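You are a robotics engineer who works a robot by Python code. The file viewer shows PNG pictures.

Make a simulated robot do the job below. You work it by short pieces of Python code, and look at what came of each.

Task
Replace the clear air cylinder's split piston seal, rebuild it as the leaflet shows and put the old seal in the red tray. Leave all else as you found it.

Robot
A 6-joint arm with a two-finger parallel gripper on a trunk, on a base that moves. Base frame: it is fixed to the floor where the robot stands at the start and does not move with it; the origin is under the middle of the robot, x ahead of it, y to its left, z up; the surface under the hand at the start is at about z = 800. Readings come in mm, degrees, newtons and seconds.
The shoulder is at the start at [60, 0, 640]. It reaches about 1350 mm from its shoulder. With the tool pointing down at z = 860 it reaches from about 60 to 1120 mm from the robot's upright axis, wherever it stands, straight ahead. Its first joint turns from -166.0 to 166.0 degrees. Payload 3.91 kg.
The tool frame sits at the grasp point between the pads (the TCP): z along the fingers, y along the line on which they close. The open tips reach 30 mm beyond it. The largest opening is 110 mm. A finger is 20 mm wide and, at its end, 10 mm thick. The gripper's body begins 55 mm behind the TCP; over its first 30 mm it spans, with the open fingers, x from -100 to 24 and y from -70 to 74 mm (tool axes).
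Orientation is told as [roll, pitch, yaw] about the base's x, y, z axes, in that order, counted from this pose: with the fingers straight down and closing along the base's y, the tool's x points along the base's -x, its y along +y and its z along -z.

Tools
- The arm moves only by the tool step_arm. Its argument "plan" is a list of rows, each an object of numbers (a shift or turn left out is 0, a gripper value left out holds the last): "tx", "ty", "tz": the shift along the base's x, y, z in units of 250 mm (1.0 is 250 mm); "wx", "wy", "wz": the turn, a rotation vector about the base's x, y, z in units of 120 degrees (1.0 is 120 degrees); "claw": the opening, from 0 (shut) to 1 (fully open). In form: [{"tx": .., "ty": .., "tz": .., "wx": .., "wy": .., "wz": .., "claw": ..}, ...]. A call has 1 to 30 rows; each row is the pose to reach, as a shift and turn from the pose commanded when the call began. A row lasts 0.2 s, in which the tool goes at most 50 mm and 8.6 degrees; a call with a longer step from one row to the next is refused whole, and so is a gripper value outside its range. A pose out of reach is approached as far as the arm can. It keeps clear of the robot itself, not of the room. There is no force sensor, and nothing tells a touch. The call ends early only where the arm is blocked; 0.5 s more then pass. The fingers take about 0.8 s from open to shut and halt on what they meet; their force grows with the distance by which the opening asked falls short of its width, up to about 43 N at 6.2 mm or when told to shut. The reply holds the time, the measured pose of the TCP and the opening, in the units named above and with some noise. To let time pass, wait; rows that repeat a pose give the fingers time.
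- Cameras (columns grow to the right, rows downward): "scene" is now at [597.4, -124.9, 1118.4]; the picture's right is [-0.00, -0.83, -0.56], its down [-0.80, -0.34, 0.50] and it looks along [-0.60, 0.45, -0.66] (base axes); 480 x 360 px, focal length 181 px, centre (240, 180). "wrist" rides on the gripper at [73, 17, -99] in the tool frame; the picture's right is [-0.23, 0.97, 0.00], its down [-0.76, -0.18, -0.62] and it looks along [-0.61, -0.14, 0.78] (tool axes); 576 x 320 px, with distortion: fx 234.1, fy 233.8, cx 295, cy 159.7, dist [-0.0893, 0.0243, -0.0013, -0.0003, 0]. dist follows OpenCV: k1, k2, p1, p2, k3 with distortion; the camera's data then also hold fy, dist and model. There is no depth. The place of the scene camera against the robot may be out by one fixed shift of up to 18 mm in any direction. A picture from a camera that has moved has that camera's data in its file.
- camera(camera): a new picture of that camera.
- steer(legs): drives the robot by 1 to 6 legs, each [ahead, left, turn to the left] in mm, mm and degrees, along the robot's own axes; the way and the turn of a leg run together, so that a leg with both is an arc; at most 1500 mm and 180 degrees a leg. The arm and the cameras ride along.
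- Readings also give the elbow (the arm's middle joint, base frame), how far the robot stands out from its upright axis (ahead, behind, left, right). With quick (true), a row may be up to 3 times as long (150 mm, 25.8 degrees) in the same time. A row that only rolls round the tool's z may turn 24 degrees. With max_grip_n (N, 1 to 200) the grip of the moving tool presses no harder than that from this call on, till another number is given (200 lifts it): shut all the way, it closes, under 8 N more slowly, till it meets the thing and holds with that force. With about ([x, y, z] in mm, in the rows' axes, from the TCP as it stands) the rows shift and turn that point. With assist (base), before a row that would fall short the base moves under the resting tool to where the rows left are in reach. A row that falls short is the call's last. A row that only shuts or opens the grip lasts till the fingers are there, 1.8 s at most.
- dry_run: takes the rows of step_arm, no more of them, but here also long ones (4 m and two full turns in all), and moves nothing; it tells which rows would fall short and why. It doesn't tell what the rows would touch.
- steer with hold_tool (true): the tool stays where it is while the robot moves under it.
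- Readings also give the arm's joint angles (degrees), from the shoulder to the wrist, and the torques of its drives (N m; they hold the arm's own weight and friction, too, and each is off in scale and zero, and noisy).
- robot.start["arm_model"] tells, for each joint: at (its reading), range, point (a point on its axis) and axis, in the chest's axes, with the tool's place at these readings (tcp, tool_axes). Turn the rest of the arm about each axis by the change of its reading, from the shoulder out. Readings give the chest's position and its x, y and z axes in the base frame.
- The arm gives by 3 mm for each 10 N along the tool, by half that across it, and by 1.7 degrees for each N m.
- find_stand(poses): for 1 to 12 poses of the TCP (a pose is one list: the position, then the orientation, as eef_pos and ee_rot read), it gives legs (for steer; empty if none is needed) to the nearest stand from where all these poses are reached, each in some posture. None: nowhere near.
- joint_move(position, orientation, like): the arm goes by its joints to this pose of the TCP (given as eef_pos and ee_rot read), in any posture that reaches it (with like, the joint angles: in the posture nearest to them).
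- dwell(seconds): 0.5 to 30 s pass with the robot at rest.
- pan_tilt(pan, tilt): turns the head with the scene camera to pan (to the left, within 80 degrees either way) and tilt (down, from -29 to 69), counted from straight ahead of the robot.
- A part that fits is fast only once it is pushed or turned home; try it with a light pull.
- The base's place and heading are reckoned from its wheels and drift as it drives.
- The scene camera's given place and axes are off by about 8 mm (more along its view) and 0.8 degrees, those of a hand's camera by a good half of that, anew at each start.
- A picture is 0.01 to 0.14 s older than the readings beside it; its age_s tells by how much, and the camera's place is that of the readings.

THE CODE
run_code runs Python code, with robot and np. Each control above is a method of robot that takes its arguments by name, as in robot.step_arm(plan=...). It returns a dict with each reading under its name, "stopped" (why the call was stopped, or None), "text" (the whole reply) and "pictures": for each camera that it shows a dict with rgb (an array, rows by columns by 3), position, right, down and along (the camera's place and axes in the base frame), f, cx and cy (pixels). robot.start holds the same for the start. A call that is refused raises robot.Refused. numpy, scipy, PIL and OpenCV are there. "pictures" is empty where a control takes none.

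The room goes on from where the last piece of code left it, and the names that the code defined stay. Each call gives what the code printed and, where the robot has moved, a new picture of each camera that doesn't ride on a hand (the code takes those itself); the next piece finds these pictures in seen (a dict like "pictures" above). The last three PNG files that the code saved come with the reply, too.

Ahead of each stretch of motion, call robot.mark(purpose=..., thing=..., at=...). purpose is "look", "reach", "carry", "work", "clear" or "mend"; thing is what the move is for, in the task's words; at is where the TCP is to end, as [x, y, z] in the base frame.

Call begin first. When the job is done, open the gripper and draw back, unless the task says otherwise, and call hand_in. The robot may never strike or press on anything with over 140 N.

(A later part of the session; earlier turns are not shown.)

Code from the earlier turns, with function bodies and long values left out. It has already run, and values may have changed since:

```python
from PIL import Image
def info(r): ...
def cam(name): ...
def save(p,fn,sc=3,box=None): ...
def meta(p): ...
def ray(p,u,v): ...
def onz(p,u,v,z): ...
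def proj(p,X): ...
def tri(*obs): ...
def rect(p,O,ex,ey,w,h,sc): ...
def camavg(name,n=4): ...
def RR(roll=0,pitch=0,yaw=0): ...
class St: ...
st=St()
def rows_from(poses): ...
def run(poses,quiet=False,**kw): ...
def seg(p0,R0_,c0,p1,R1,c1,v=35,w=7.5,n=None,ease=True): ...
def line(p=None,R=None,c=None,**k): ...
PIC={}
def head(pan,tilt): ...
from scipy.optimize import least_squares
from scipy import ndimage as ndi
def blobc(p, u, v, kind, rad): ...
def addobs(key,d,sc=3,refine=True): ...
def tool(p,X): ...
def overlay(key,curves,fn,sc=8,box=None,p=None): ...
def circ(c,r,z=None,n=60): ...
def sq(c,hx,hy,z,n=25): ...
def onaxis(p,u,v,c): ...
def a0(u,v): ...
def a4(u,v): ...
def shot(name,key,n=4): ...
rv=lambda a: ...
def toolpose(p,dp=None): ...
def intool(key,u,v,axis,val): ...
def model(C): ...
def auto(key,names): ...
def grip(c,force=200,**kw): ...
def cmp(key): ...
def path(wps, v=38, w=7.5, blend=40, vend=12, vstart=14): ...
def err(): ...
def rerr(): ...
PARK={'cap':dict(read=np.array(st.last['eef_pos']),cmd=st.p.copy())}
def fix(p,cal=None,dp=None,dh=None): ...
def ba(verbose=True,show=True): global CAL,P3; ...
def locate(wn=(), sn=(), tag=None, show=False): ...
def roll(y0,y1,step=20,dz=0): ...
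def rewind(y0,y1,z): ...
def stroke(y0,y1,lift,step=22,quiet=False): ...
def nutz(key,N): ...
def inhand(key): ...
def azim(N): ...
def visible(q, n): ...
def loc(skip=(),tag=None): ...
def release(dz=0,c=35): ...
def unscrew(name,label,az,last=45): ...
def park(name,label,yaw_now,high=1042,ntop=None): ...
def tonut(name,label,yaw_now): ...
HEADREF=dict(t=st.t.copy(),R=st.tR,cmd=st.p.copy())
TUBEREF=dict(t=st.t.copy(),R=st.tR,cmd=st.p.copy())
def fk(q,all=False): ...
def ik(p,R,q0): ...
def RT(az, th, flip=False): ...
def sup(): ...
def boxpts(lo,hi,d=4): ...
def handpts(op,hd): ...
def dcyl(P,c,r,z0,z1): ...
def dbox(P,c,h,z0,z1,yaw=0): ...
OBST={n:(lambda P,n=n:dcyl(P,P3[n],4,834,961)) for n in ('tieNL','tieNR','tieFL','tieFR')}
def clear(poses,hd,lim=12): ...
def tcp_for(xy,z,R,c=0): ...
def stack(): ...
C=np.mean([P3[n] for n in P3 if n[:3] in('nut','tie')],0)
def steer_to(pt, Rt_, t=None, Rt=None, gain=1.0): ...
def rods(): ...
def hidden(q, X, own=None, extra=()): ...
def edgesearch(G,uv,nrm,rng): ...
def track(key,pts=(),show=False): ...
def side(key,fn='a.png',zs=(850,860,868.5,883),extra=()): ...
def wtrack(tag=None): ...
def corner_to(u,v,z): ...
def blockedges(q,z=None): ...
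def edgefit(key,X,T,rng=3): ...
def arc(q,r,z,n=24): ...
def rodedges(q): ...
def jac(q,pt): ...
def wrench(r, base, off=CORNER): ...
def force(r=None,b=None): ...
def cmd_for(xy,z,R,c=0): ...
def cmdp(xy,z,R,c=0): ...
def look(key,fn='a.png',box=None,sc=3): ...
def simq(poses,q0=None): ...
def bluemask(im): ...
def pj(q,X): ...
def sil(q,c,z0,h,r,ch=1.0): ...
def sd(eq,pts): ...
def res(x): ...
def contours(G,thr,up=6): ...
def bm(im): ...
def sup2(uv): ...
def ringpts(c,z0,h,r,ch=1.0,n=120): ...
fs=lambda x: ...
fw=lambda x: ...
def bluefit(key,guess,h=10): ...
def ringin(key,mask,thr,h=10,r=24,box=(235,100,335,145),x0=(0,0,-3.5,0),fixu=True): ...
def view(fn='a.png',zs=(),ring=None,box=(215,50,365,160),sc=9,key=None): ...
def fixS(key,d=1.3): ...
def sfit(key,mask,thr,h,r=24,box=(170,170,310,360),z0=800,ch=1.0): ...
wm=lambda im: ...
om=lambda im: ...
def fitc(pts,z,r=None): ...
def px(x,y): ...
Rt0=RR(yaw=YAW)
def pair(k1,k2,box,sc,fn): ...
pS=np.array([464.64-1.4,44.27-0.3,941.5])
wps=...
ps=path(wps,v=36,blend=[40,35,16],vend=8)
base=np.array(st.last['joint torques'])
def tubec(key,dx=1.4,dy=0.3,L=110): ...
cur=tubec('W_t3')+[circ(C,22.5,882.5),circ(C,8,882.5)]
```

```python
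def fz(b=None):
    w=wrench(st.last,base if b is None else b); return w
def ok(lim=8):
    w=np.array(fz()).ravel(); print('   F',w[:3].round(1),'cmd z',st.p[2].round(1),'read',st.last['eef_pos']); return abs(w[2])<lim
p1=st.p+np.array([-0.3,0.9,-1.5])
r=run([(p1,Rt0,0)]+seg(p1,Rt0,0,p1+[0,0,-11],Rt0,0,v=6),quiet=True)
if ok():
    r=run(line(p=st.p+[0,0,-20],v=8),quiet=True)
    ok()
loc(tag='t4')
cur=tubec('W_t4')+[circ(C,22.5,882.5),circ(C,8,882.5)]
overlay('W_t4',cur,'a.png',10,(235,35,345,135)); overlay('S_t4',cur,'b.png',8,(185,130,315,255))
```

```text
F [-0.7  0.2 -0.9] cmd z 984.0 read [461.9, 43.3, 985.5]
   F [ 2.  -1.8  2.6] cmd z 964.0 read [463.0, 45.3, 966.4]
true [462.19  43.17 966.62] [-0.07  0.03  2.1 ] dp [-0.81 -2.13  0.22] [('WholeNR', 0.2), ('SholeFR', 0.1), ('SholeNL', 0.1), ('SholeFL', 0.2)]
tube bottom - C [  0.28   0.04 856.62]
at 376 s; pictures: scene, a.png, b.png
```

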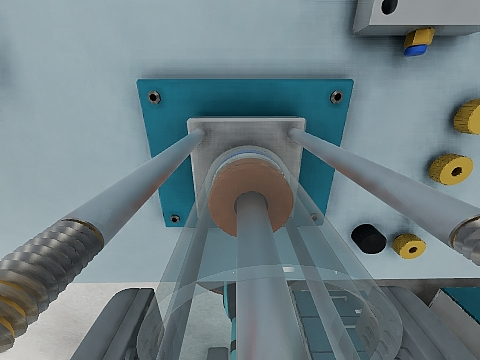

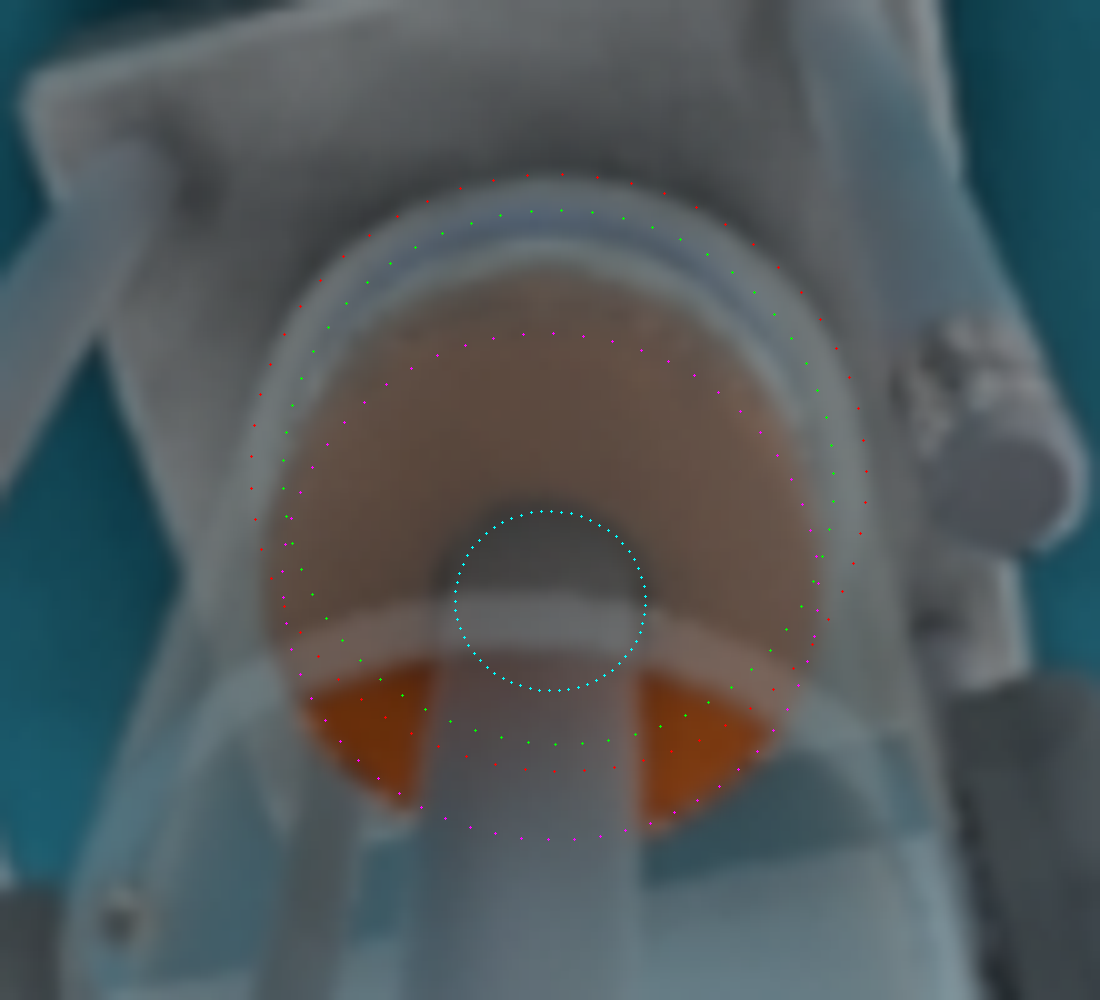

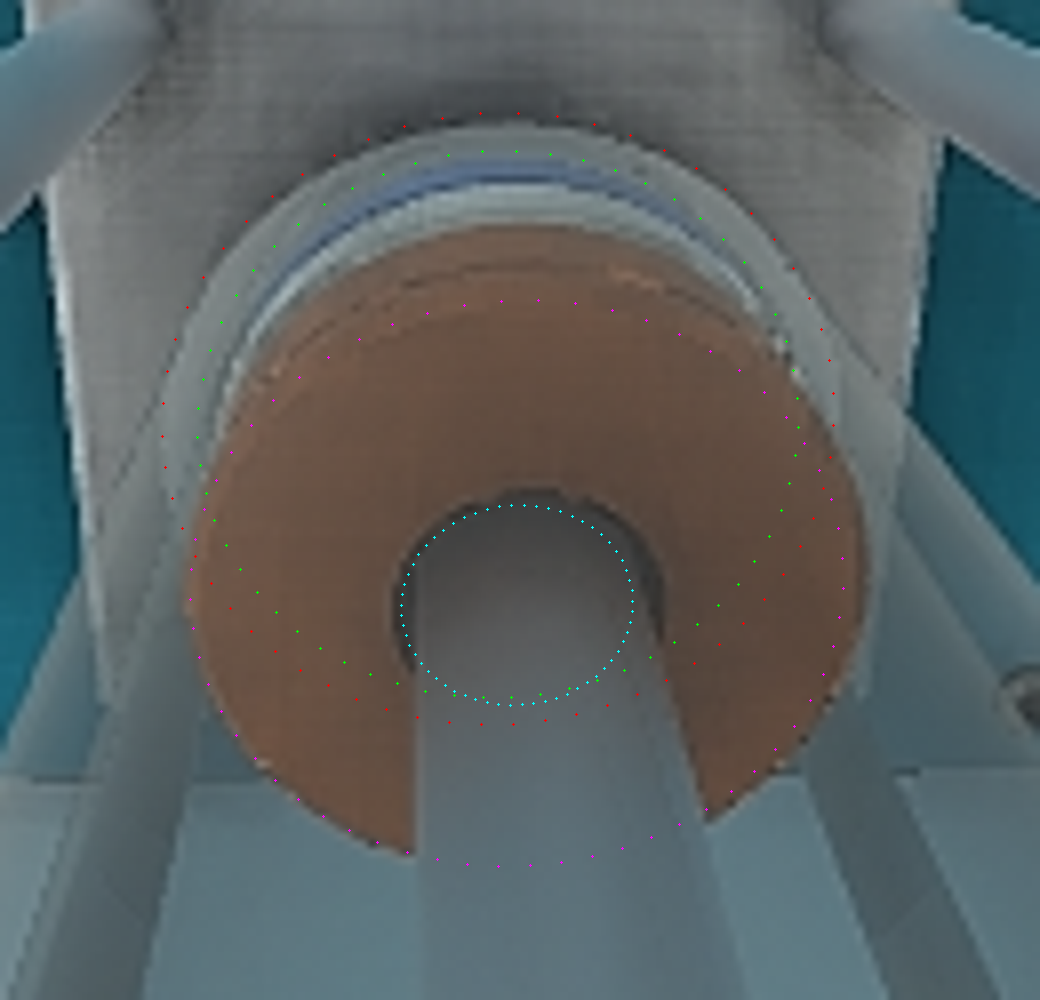

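```python
r=run(line(p=st.p+[-0.2,0,-17],v=7),quiet=True)
if ok():
    r=run(line(p=st.p+[0,0,-7.5],v=3.5),quiet=True)
    ok()
loc(tag='t5')
tubec('W_t5')
pair('W_tubegrip','W_t5',(220,30,360,190),6,'a.png')
pair('S_tubegrip','S_t5',(110,130,400,360),3,'b.png')
```

```text
F [-2.2  1.   1. ] cmd z 947.0 read [460.5, 45.2, 948.3]
   F [-1.1  0.1 -7.9] cmd z 939.5 read [460.6, 43.9, 944.7]
true [461.48  43.23 944.35] [-0.06 -0.04  2.09] dp [ 0.88 -0.67 -0.35] [('WholeNR', 0.1), ('SholeFR', 0.2), ('SholeNL', 0.2), ('SholeFL', 0.2)]
tube bottom - C [ -0.3    0.14 834.35]
at 378 s; pictures: scene, a.png, b.png
```

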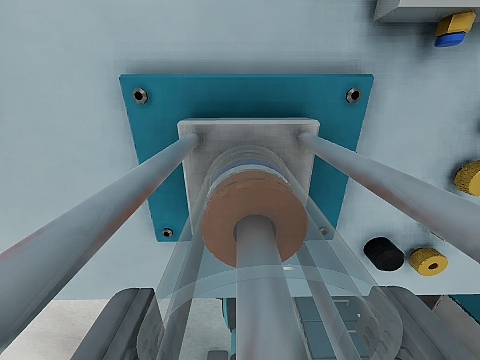

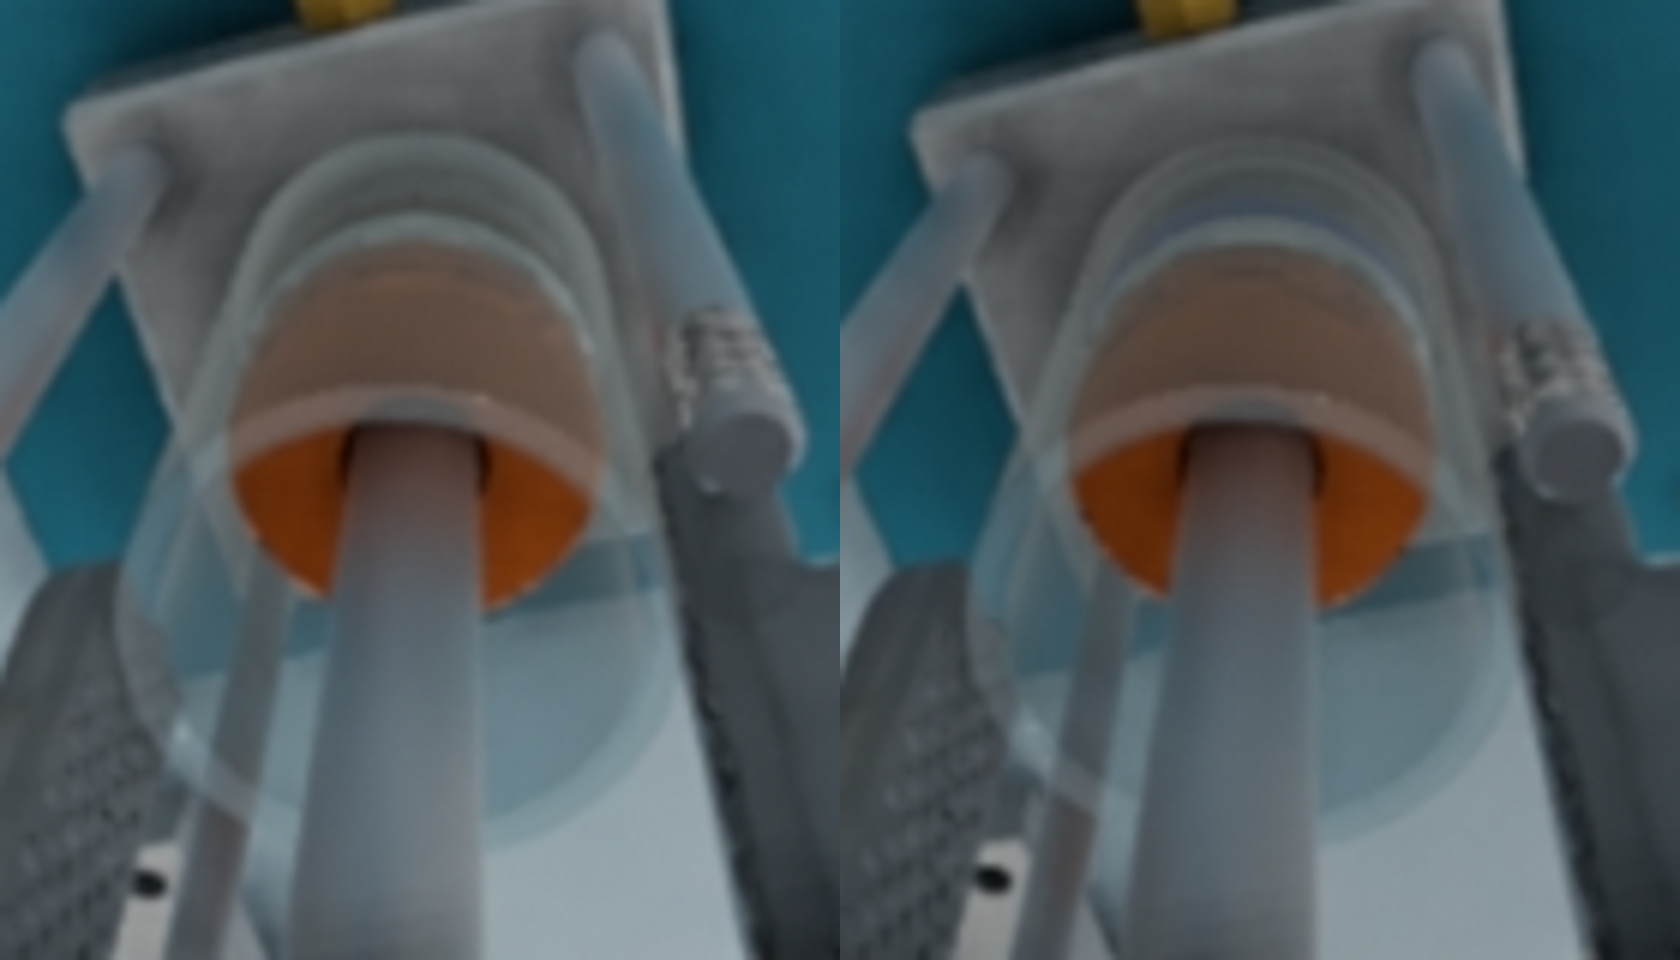

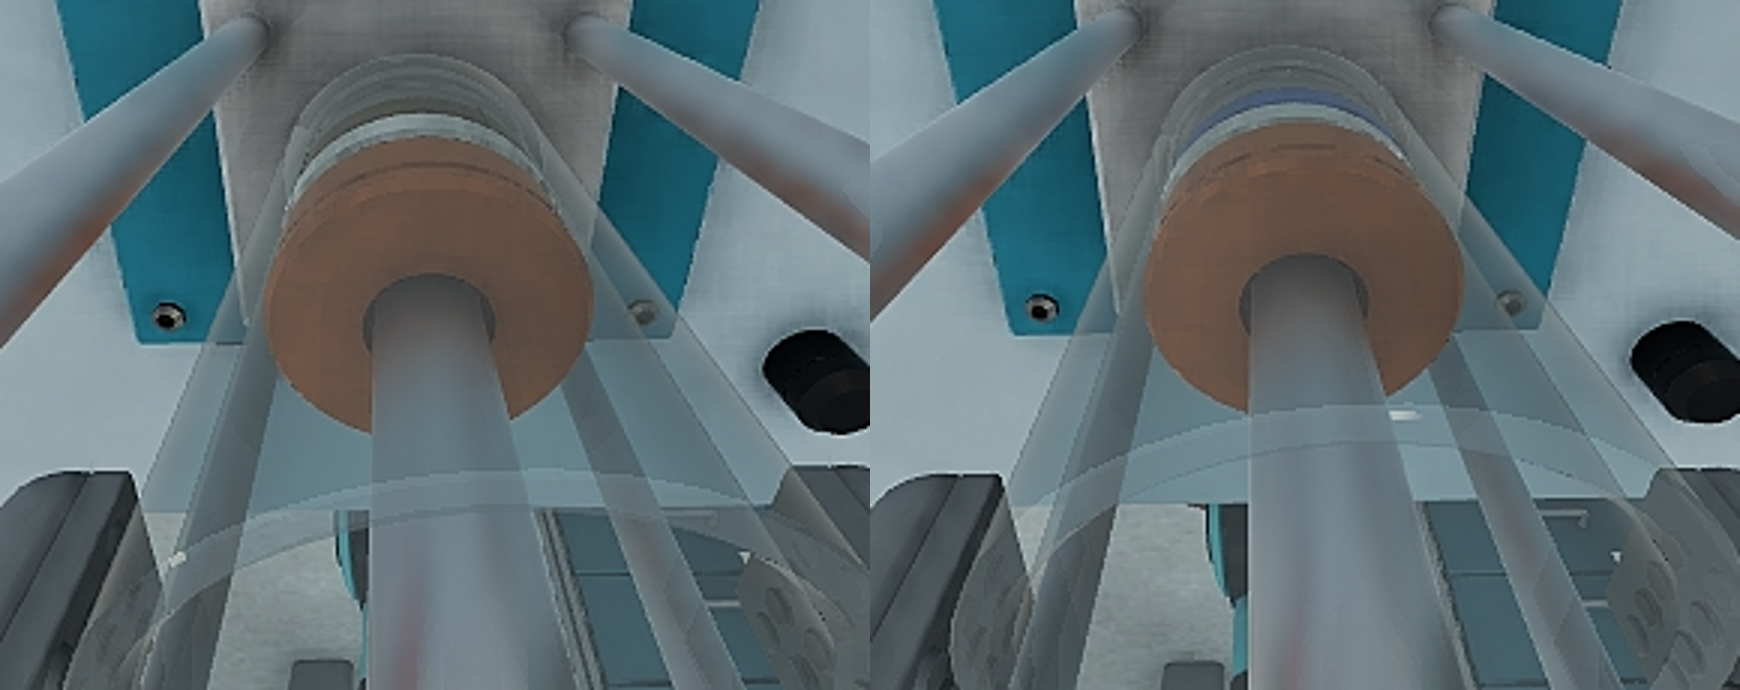

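```python
robot.mark(purpose='clear',thing='clear tube',at=[463,44,1040])
release(2.0,66)
Rh=PARK['head']['R']; pH=PARK['head']['cmd'].copy()
wps=[(np.r_[st.p[:2],1046],Rt0,70),(np.array([585,-52,1040.]),Rh,100),(pH+[0,0,100],Rh,102),(pH+[0,0,42],Rh,102)]
ps=path(wps,v=38,blend=[16,55,30],vstart=10)
OBST_h=OBST.pop('headblk')
print(clear(ps,(0,22),14))
robot.mark(purpose='reach',thing='head block',at=pH.round(1).tolist())
r=run(ps,max_grip_n=200)
base=np.array(st.last['joint torques'])
try: loc(tag='h0')
except Exception as e: print('loc',e); shot('wrist','W_h0'); shot('scene','S_h0')
HD=[n for n in P3 if n[:2]=='hd']
cur=[np.vstack([circ(P3[n],5,822,n=16) for n in HD])]
overlay('W_h0',cur,'a.png',3); overlay('S_h0',cur,'b.png',3)
```

```text
{}
cmd [612. -70. 879.] [0.   0.   2.12] 102 -> meas [611.9, -71.6, 879.6] [0.2, 0.2, 2.1] open 101.5 t 382.9 
   q [7.4, -2.1, 0.0, 112.4, 0.2, 69.8, -9.6] tau [-0.31, -24.66, -2.1, -20.12, 0.21, -0.3, 0.21]
true [611.9 -71.6 879.6] [0.2 0.2 2.1] dp [0. 0. 0.] []
at 383 s; pictures: scene, a.png, b.png
```

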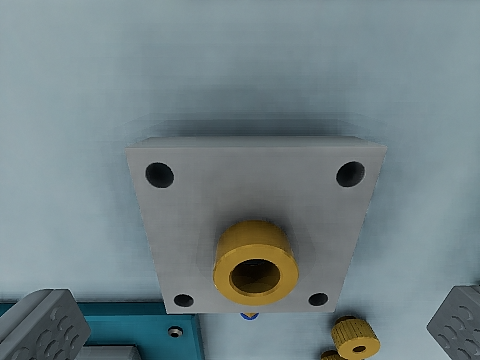

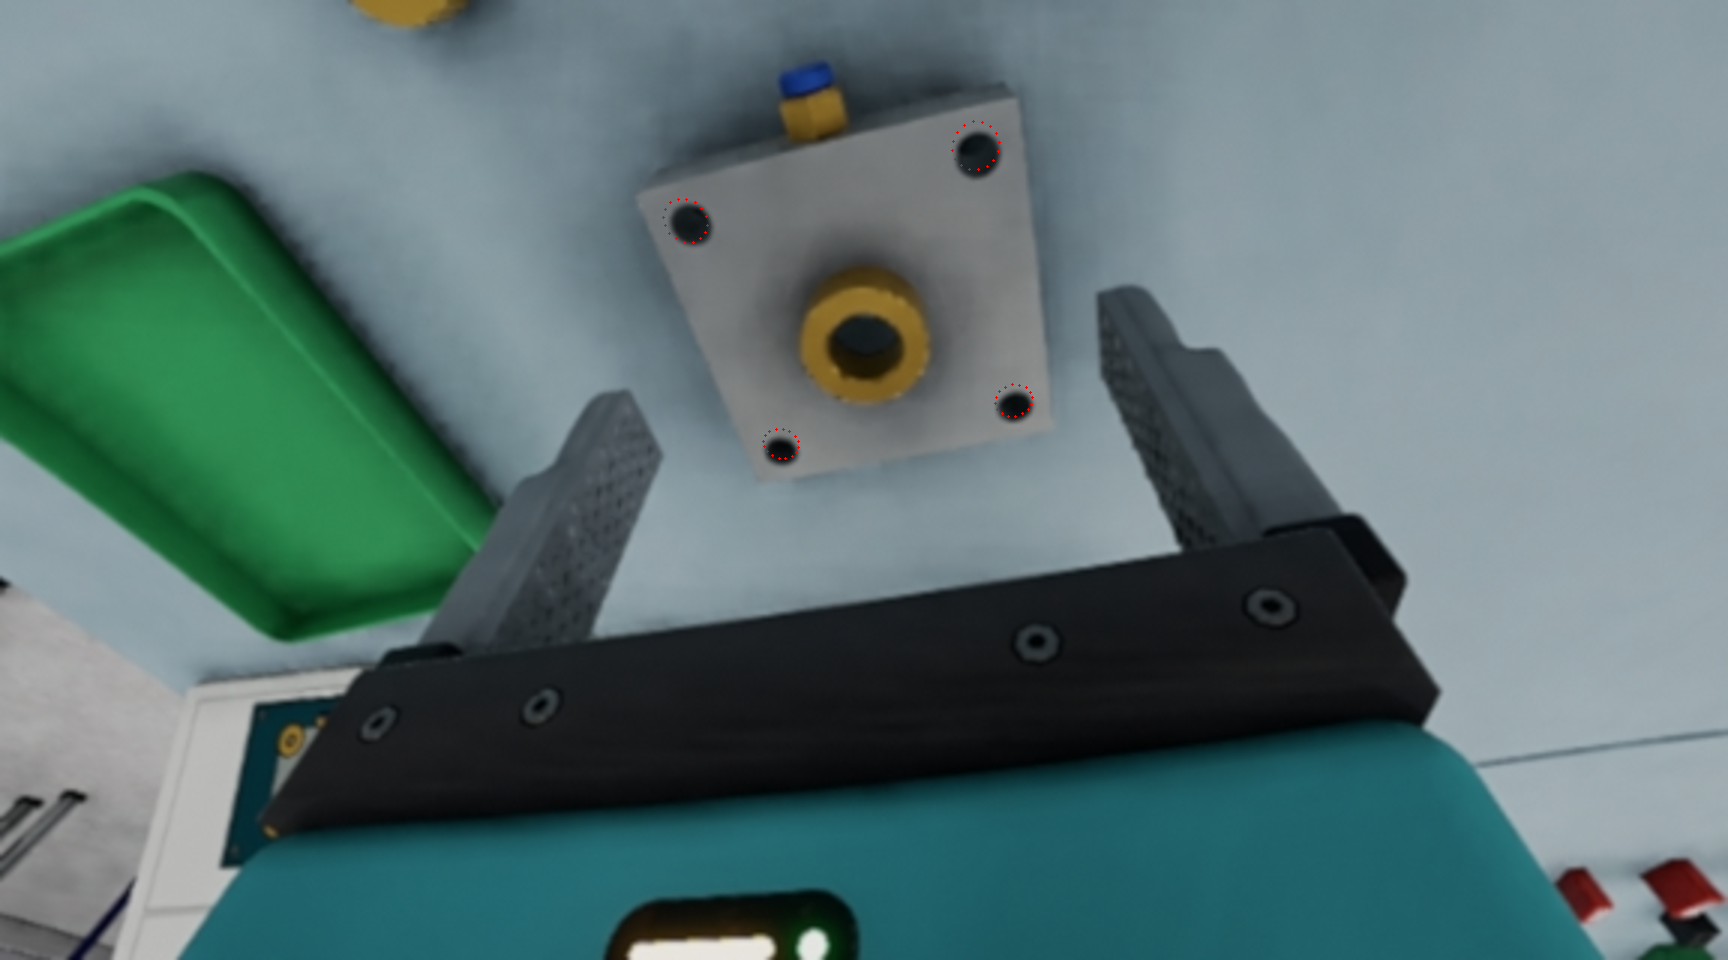

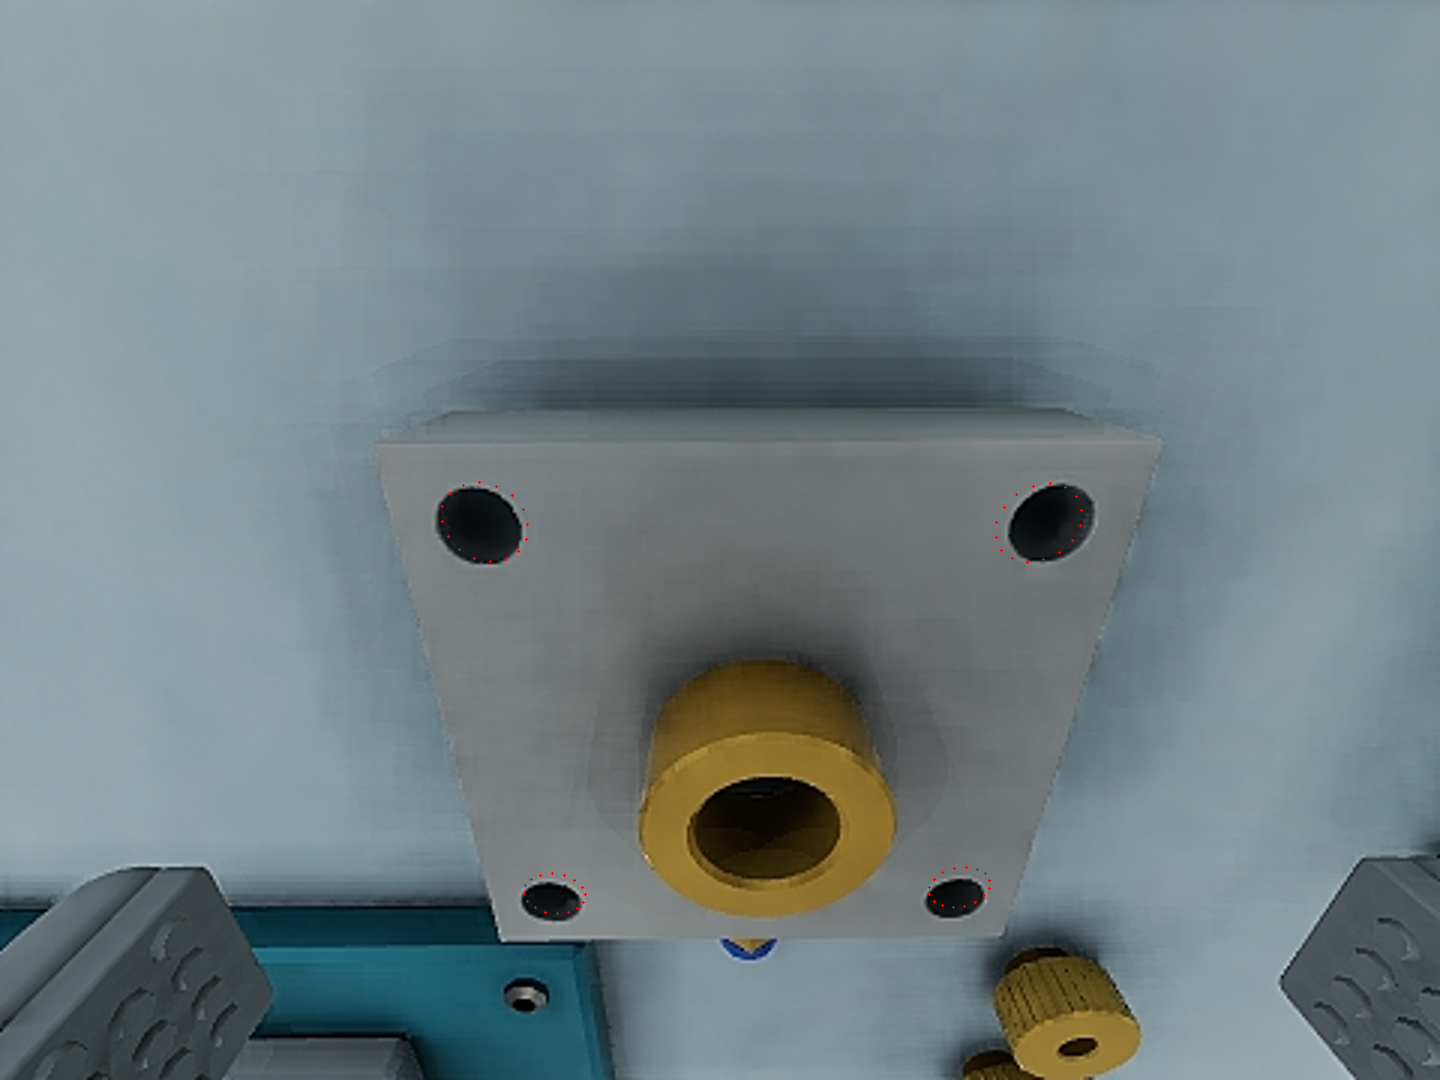

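```python
HP=32.7
def darkblob(q,u,v,rad):
    G=q['rgb'].astype(float).mean(-1); y,x=np.mgrid[:G.shape[0],:G.shape[1]]
    d=np.hypot(x-u,y-v); ringv=np.median(G[(d>rad*0.9)&(d<rad*1.1)]); lo=np.percentile(G[d<rad],5)
    w=np.clip(((ringv*0.62+lo*0.38)-G)/(0.3*(ringv-lo))+0.5,0,1)*(d<rad)
    lab,n=ndi.label(w>0.3); 
    if n==0: return None
    k=np.argmax(ndi.sum(w,lab,range(1,n+1)))+1; w=w*ndi.binary_dilation(lab==k)
    return np.array([(w*x).sum()/w.sum(),(w*y).sum()/w.sum()])
def holes(x):
    R_=RR(x[4],x[5],x[3]) if len(x)>4 else RR(yaw=x[3])
    return x[:3]+R_.apply([[a*HP,b*HP,0] for a in(1,-1) for b in(1,-1)])
def headfit(tag,x0,cams='WS'):
    x=np.array(x0,float)
    for it in range(2):
        obs=[]
        for cm in cams:
            q=fix(PIC[cm+'_'+tag])
            for i,X in enumerate(holes(x)):
                uv=proj(q,X)[0]; rad=q['f']*7.5/((X-q['position'])@q['along'])
                if not(rad<uv[0]<q['rgb'].shape[1]-rad and rad<uv[1]<q['rgb'].shape[0]-rad): continue
                b=darkblob(q,*uv,rad)
                if b is not None: obs.append((cm,q,i,b))
        f=lambda x:np.concatenate([proj(q,circ(holes(x)[i],4.8,n=13)[:-1]).mean(0)-b for cm,q,i,b in obs])
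        o=least_squares(f,x,loss='soft_l1'); x=o.x
    t,Rt=toolpose(PIC[cams[0]+'_'+tag]); rel=Rt.inv().apply(x[:3]-t)
    print(cams,'block',x.round(2),'in hand',rel.round(2),'dyaw',(x[3]-Rt.as_euler('xyz',degrees=True)[2]).round(2),'res',[(cm+str(i),round(float(np.hypot(*e)),1)) for (cm,q,i,b),e in zip(obs,o.fun.reshape(-1,2))])
    return x,rel
for cams in('WS','W','S'): hx,_=headfit('h0',[609.5,-71.3,824,2.2],cams)
hx,_=headfit('h0',[609.5,-71.3,824,2.2],'WS')
print(HEADREF)
pair('W_headgrip','S_headgrip',(60,0,480,320),2,'a.png')
```

```text
WS block [610.26 -71.07 823.85   2.42] in hand [ -1.43   0.39 -55.76] dyaw 0.32 res [('W0', 0.5), ('W1', 0.5), ('W2', 0.4), ('W3', 0.5), ('S0', 0.5), ('S1', 0.1), ('S2', 0.3), ('S3', 0.1)]
W block [610.16 -71.39 823.74   2.38] in hand [ -1.53   0.08 -55.87] dyaw 0.28 res [('W0', 0.1), ('W1', 0.0), ('W2', 0.1), ('W3', 0.1)]
S block [610.35 -70.97 823.93   2.41] in hand [ -1.33   0.49 -55.67] dyaw 0.31 res [('S0', 0.1), ('S1', 0.1), ('S2', 0.1), ('S3', 0.1)]
WS block [610.26 -71.07 823.85   2.42] in hand [ -1.43   0.39 -55.76] dyaw 0.32 res [('W0', 0.5), ('W1', 0.5), ('W2', 0.4), ('W3', 0.5), ('S0', 0.5), ('S1', 0.1), ('S2', 0.3), ('S3', 0.1)]
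{'t': array([463.34,  42.47, 957.96]), 'R': Rotation.from_matrix(array([[ 1.  , -0.04,  0.  ],
                            [ 0.04,  1.  , -0.  ],
                            [-0.  ,  0.  ,  1.  ]])), 'cmd': array([465.2 ,  43.29, 955.72])}
at 383 s; pictures: a.png
```

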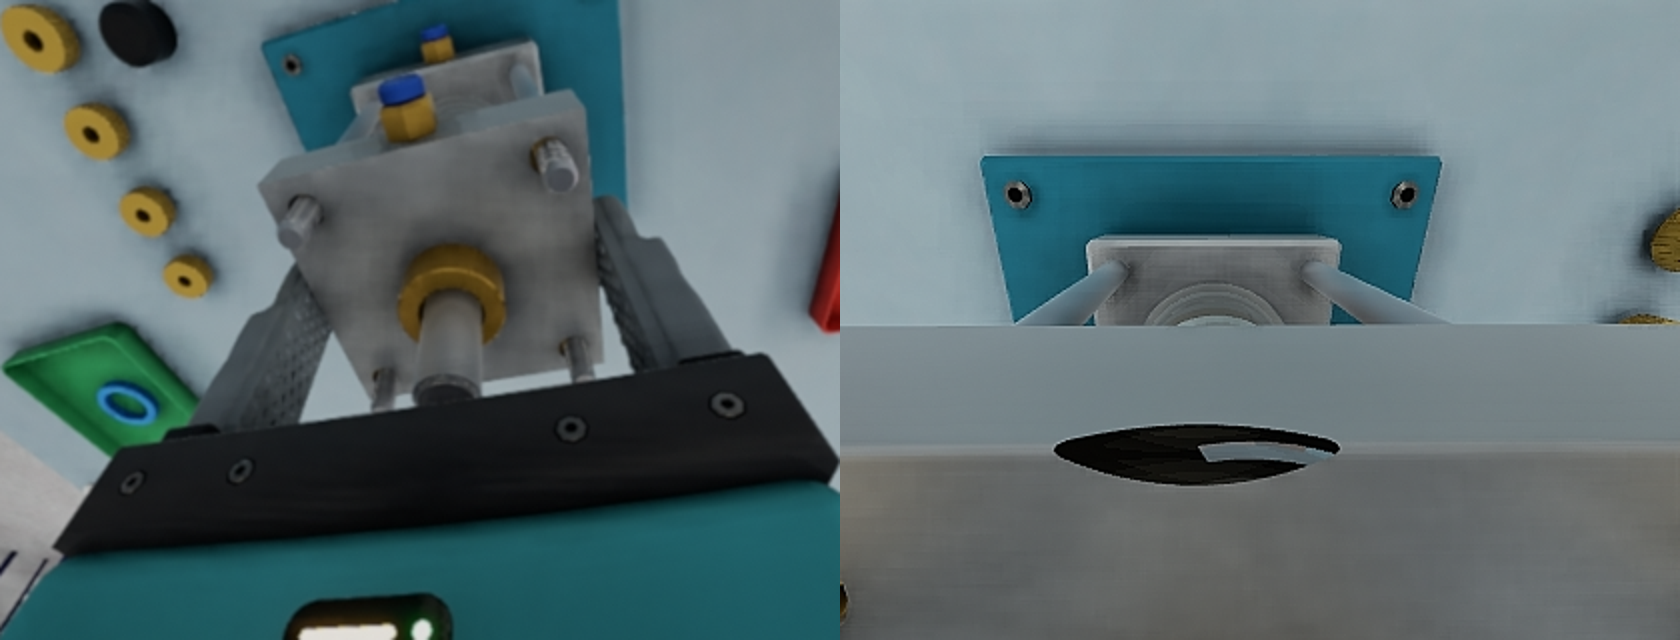

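```python
Rh=RR(yaw=2.4)
r=run(line(p=st.p+np.array([-1.4,0.4,-41.3]),R=Rh,c=97,v=20))
shot('wrist','W_h1'); shot('scene','S_h1')
hx,rel=headfit('h1',hx,'W')
ok()
```

```text
cmd [610.6 -69.6 837.7] [0.  0.  2.4] 97.0 -> meas [606.5, -70.7, 839.4] [0.3, -0.1, 2.1] open 97.5 t 383.9 
   q [7.5, -1.3, 0.0, 116.0, 0.3, 65.0, -9.8] tau [0.07, -24.1, -1.65, -19.49, 0.2, -0.43, 0.07]
W block [608.05 -70.35 824.73   2.33] in hand [  1.53   0.21 -14.67] dyaw 0.23 res [('W0', 0.1), ('W1', 0.1), ('W2', 0.1), ('W3', 0.1)]
   F [-0.1 -0.8 -1.4] cmd z 837.7 read [606.5, -70.7, 839.4]
at 384 s; pictures: scene
```

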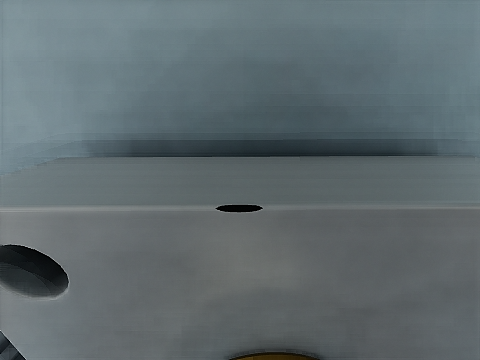

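```python
grip(0)
shot('wrist','W_h2'); hx,rel=headfit('h2',hx,'W')
assert 83<st.last['opening']<87
Rs=RR(yaw=2.45)
pS=np.r_[C[:2],0]-Rs.apply([rel[0],rel[1],0])+np.array([1.4,1.0,956.2])
print(pS)
wps=[(st.p+[0,0,90],Rh,0),(np.array([565,-35,1050.]),Rs,0),(np.r_[pS[:2],1052],Rs,0),(np.r_[pS[:2],1035],Rs,0)]
ps=path(wps,v=34,blend=[40,30,8],vend=6)
dd=[(p[0]-463.3,p[1]-43.3,p[2]-39) for p,R,c in ps]; print(np.round(dd,0))
assert all(z>1003 for x,y,z in dd if 4<max(abs(x),abs(y))<62) and all(z>975 for x,y,z in dd if max(abs(x),abs(y))<108)
robot.mark(purpose='carry',thing='head block',at=pS.round(1).tolist())
r=run(ps)
base=np.array(st.last['joint torques'])
loc(tag='h3')
t,Rt=toolpose(PIC['W_h3'])
hx,rel=headfit('h3',np.r_[t+Rt.apply(rel),2.3],'W'); print(hx[:2]-C[:2])
cur=[np.vstack([circ(X,5,n=16) for X in holes(hx)]),circ(C,8,992),np.vstack([circ(P3[n],4,n=12) for n in P3 if n[:3]=='tie'])]
overlay('W_h3',cur,'a.png',5,(140,0,440,220))
```

```text
cmd [610.6 -69.6 837.7] [0.  0.  2.4] 0 -> meas [606.9, -71.1, 839.4] [0.2, -0.1, 2.4] open 85.5 t 384.8 
   q [7.6, -1.2, 0.0, 116.0, 0.2, 65.0, -10.1] tau [-0.02, -24.38, -1.79, -19.19, -0.16, -0.57, 0.19]
W block [608.25 -71.4  824.77   2.37] in hand [  1.31  -0.41 -14.63] dyaw -0.03 res [('W0', 0.1), ('W1', 0.1), ('W2', 0.1), ('W3', 0.1)]
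[463.32  44.68 956.2 ]
[[ 147. -113.  811.]
 [ 147. -113.  831.]
 [ 147. -113.  860.]
 [ 143. -110.  892.]
 [ 135. -103.  922.]
 [ 124.  -95.  952.]
 [ 113.  -87.  981.]
 [  98.  -76. 1004.]
 [  76.  -58. 1012.]
 [  50.  -38. 1012.]
 [  29.  -21. 1012.]
 [  12.   -8. 1013.]
 [   1.    1. 1010.]
 [   0.    1. 1001.]
 [   0.    1.  996.]]
cmd [ 463.32   44.68 1035.  ] [0.   0.   2.45] 0 -> meas [460.3, 44.3, 1037.7] [0.1, 0.0, 2.4] open 85.5 t 388.2 
   q [-6.3, -18.8, 0.0, 110.7, 0.1, 87.9, 3.8] tau [1.35, -8.67, -1.28, -22.73, 0.22, -0.23, 0.15]
true [ 460.98   44.05 1037.8 ] [ 0.07 -0.05  2.4 ] dp [ 0.68 -0.25  0.1 ] [('WholeNR', 0.0), ('SholeFR', 0.1), ('SholeFL', 0.0)]
W block [ 462.39   43.73 1023.21    2.3 ] in hand [  1.38  -0.4  -14.6 ] dyaw -0.1 res [('W0', 0.3), ('W1', 0.1), ('W2', 0.3), ('W3', 0.3)]
[-0.86  0.4 ]
at 388 s; pictures: scene, a.png
```

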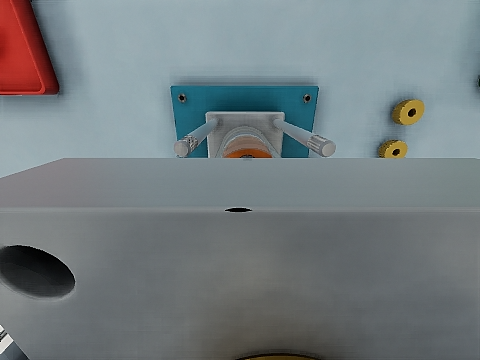

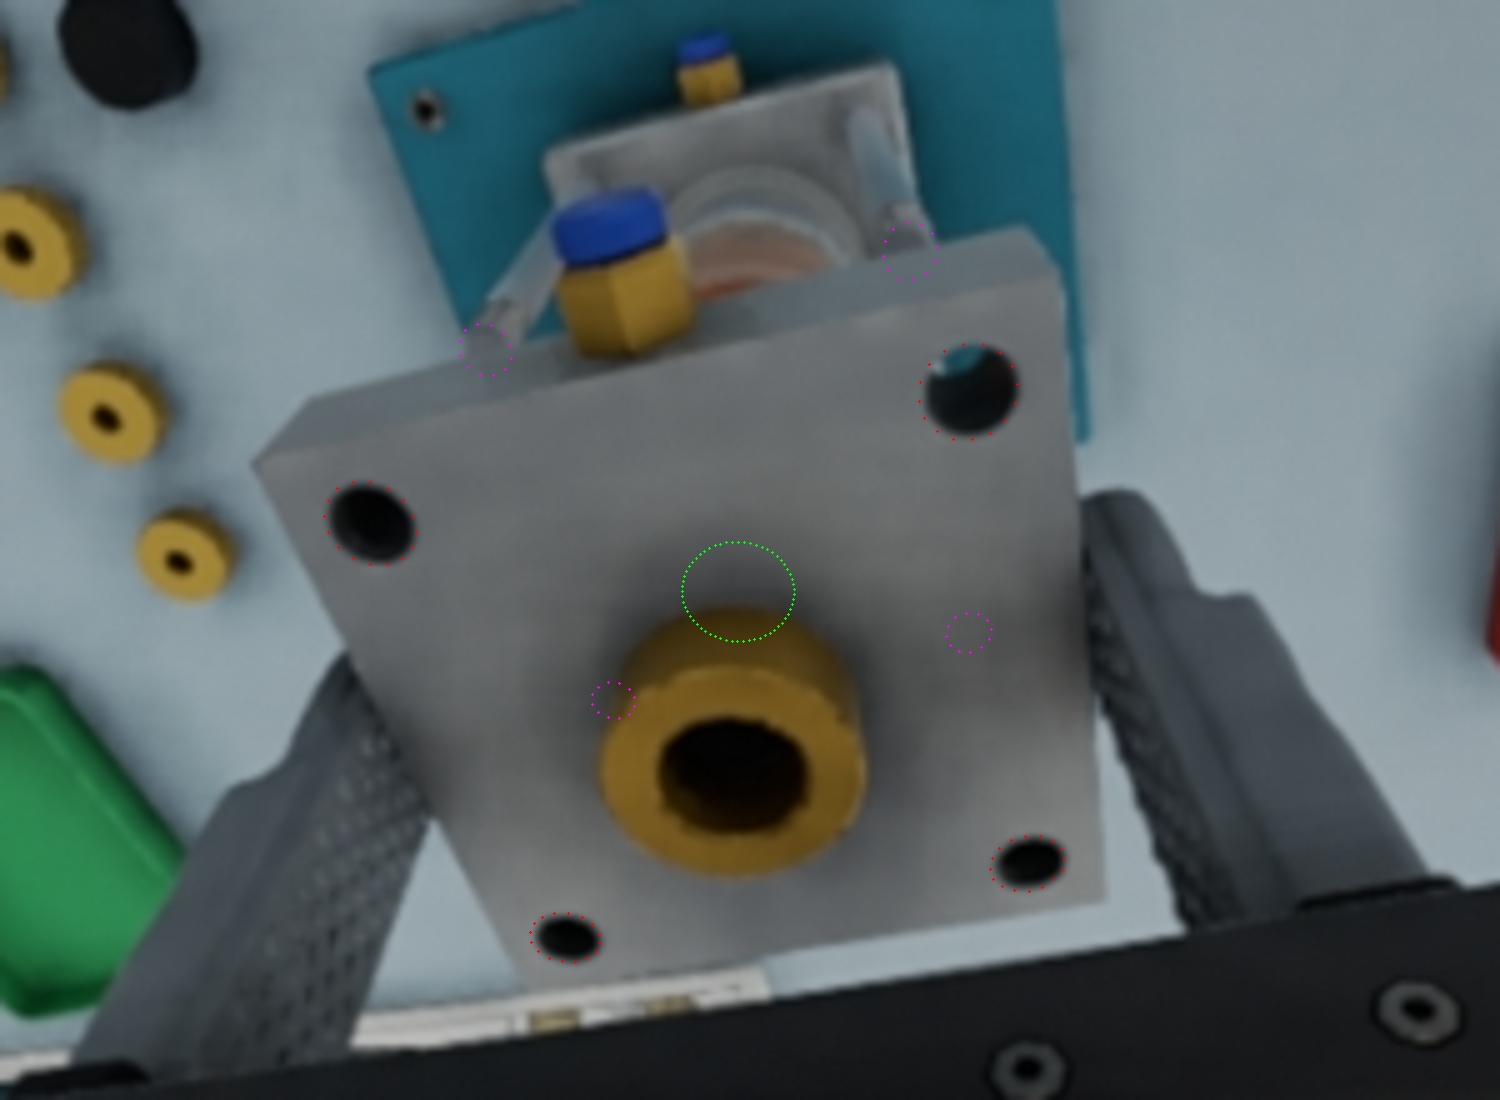

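```python
p1=st.p+np.array([0.9,-0.2,-2])
r=run([(p1,Rs,0)]+seg(p1,Rs,0,p1+[0,0,-15],Rs,0,v=6),quiet=True)
if ok():
    r=run(line(p=st.p+[0,0,-18],v=8),quiet=True)
    ok()
loc(tag='h4')
def headnow(tag):
    t,Rt=toolpose(PIC['W_'+tag]); h=np.r_[t+Rt.apply(rel),Rt.as_euler('xyz',degrees=True)[2]-0.08]
    print('block - C',(h[:2]-C[:2]).round(2),'top',h[2].round(1),'yaw',h[3].round(2))
    cur=[np.vstack([circ(X,5,n=16) for X in holes(h)]),circ(C,8,992),np.vstack([circ(P3[n],4,n=12) for n in P3 if n[:3]=='tie'])]
    overlay('W_'+tag,cur,'a.png',5,(140,0,440,220)); return h
headnow('h4')
```

```text
F [1.4 1.9 0.6] cmd z 1018.0 read [462.5, 44.1, 1020.2]
   F [1.5 1.3 1.6] cmd z 1000.0 read [462.5, 45.2, 1002.2]
true [ 462.47   44.56 1001.63] [0.06 0.01 2.4 ] dp [-0.03 -0.64 -0.57] [('WholeNR', 0.0), ('SholeFR', 0.1), ('SholeFL', 0.2)]
block - C [0.61 0.91] top 987.0 yaw 2.32
at 391 s; pictures: scene, a.png
```

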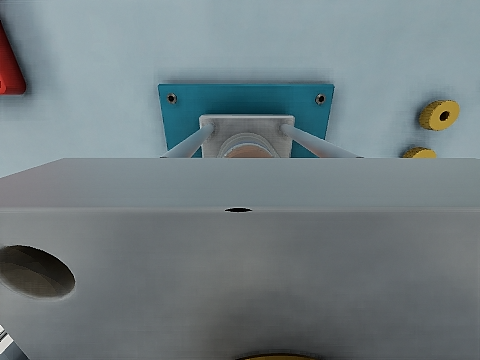

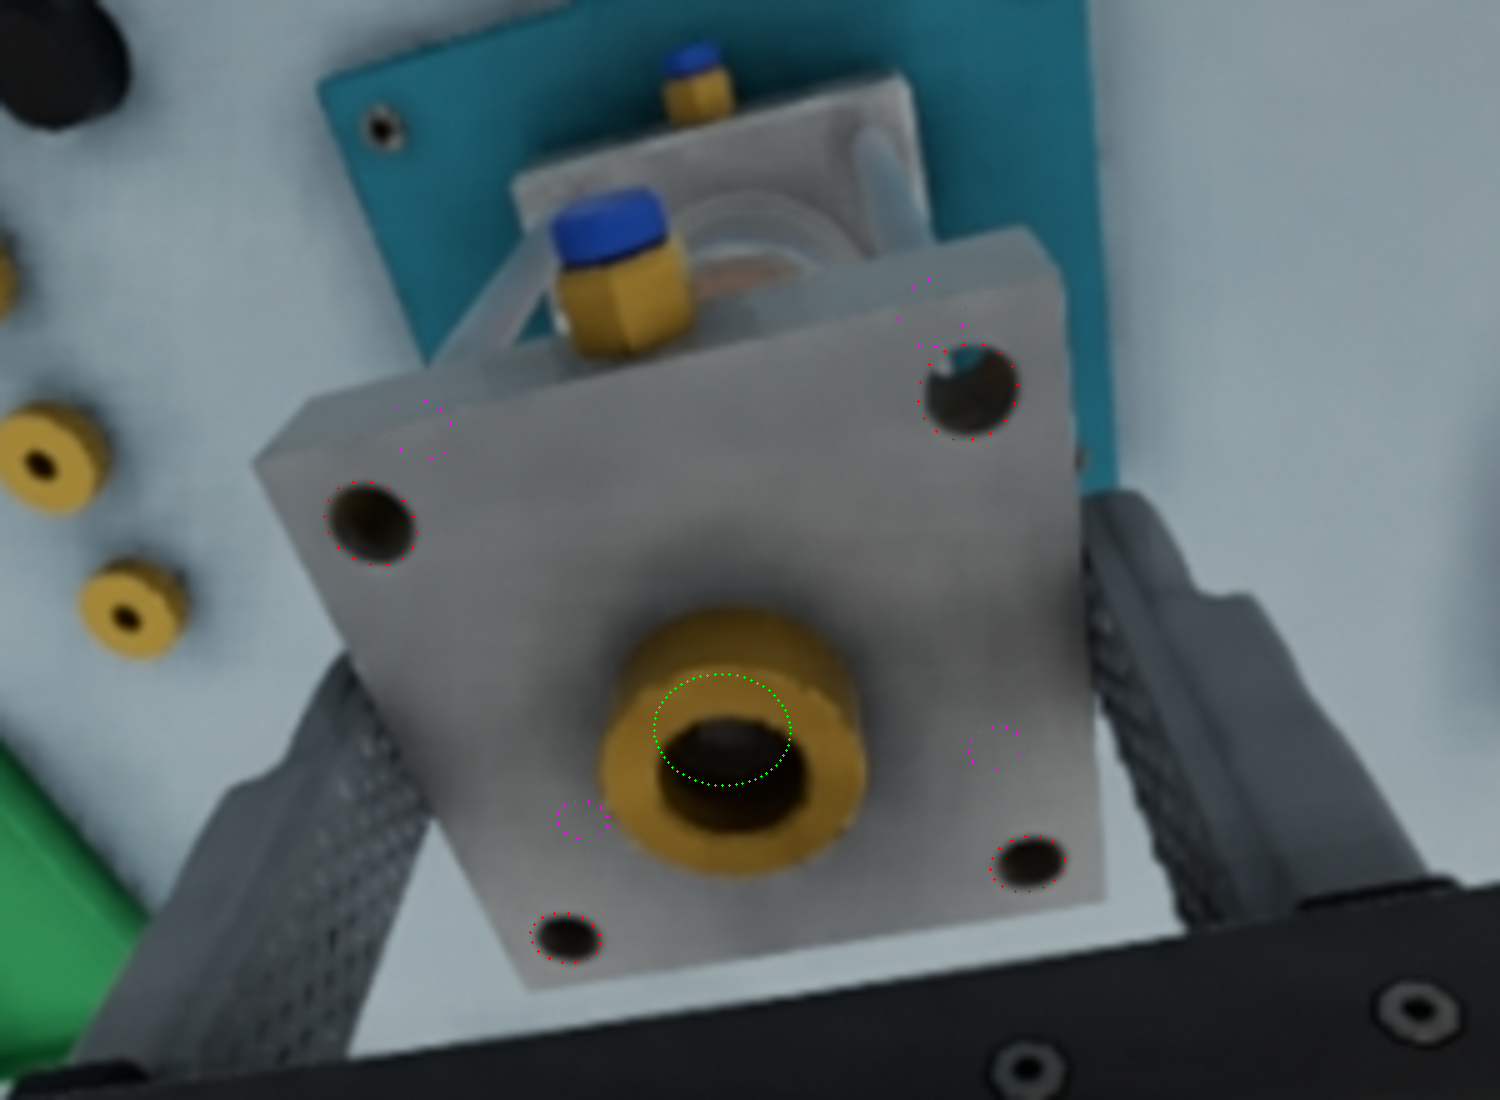

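```python
p1=st.p+np.array([-0.5,-1.0,-0.7])
r=run([(p1,Rs,0)]+seg(p1,Rs,0,p1+[0,0,-9],Rs,0,v=4),quiet=True)
if ok():
    r=run(line(p=st.p+[0,0,-26],v=8),quiet=True)
    ok()
loc(tag='h5'); headnow('h5')
```

```text
F [-0.2  1.4 -1.6] cmd z 990.3 read [461.5, 44.6, 995.9]
   F [ 0.5  1.5 -0. ] cmd z 964.3 read [461.2, 44.3, 966.1]
true [461.56  43.49 966.85] [ 0.15 -0.03  2.41] dp [ 0.36 -0.81  0.75] [('WholeNR', 0.1), ('SholeFR', 0.2), ('SholeFL', 0.1)]
block - C [-0.28 -0.14] top 952.3 yaw 2.33
at 394 s; pictures: scene, a.png
```

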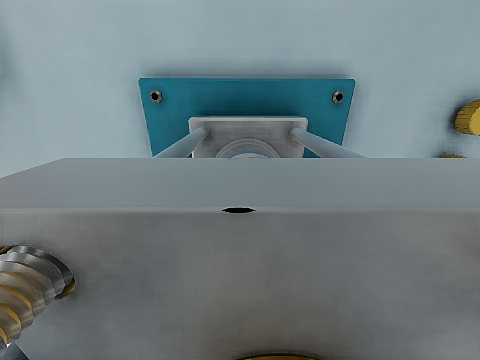

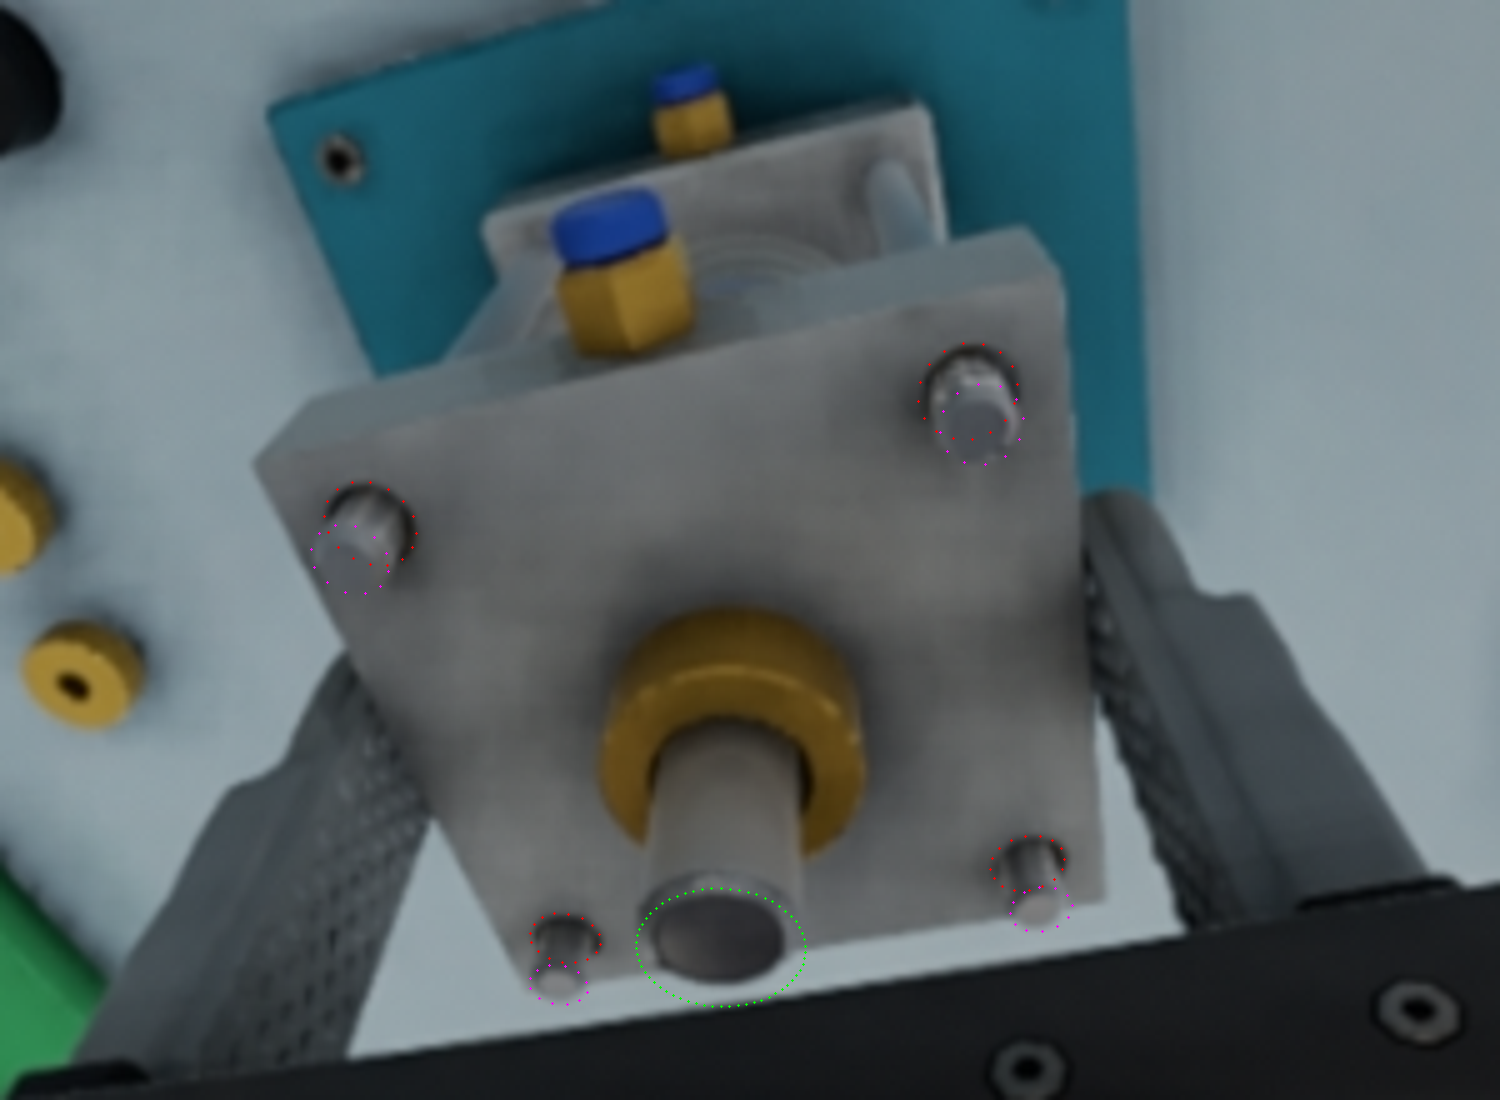

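```python
r=run(line(p=st.p+[0.3,0,-10.5],v=3.5),quiet=True)
ok()
loc(tag='h6'); headnow('h6')
pair('W_headgrip','W_h6',(170,0,400,210),4,'b.png')
```

```text
F [ 2.   2.  -6.2] cmd z 953.8 read [462.6, 44.3, 959.3]
true [462.6   43.03 959.51] [ 0.15 -0.1   2.41] dp [-0.   -1.27  0.21] [('WholeNR', 0.1), ('SholeFR', 0.1), ('SholeFL', 0.0)]
block - C [ 0.77 -0.6 ] top 944.9 yaw 2.33
at 395 s; pictures: scene, a.png, b.png
```

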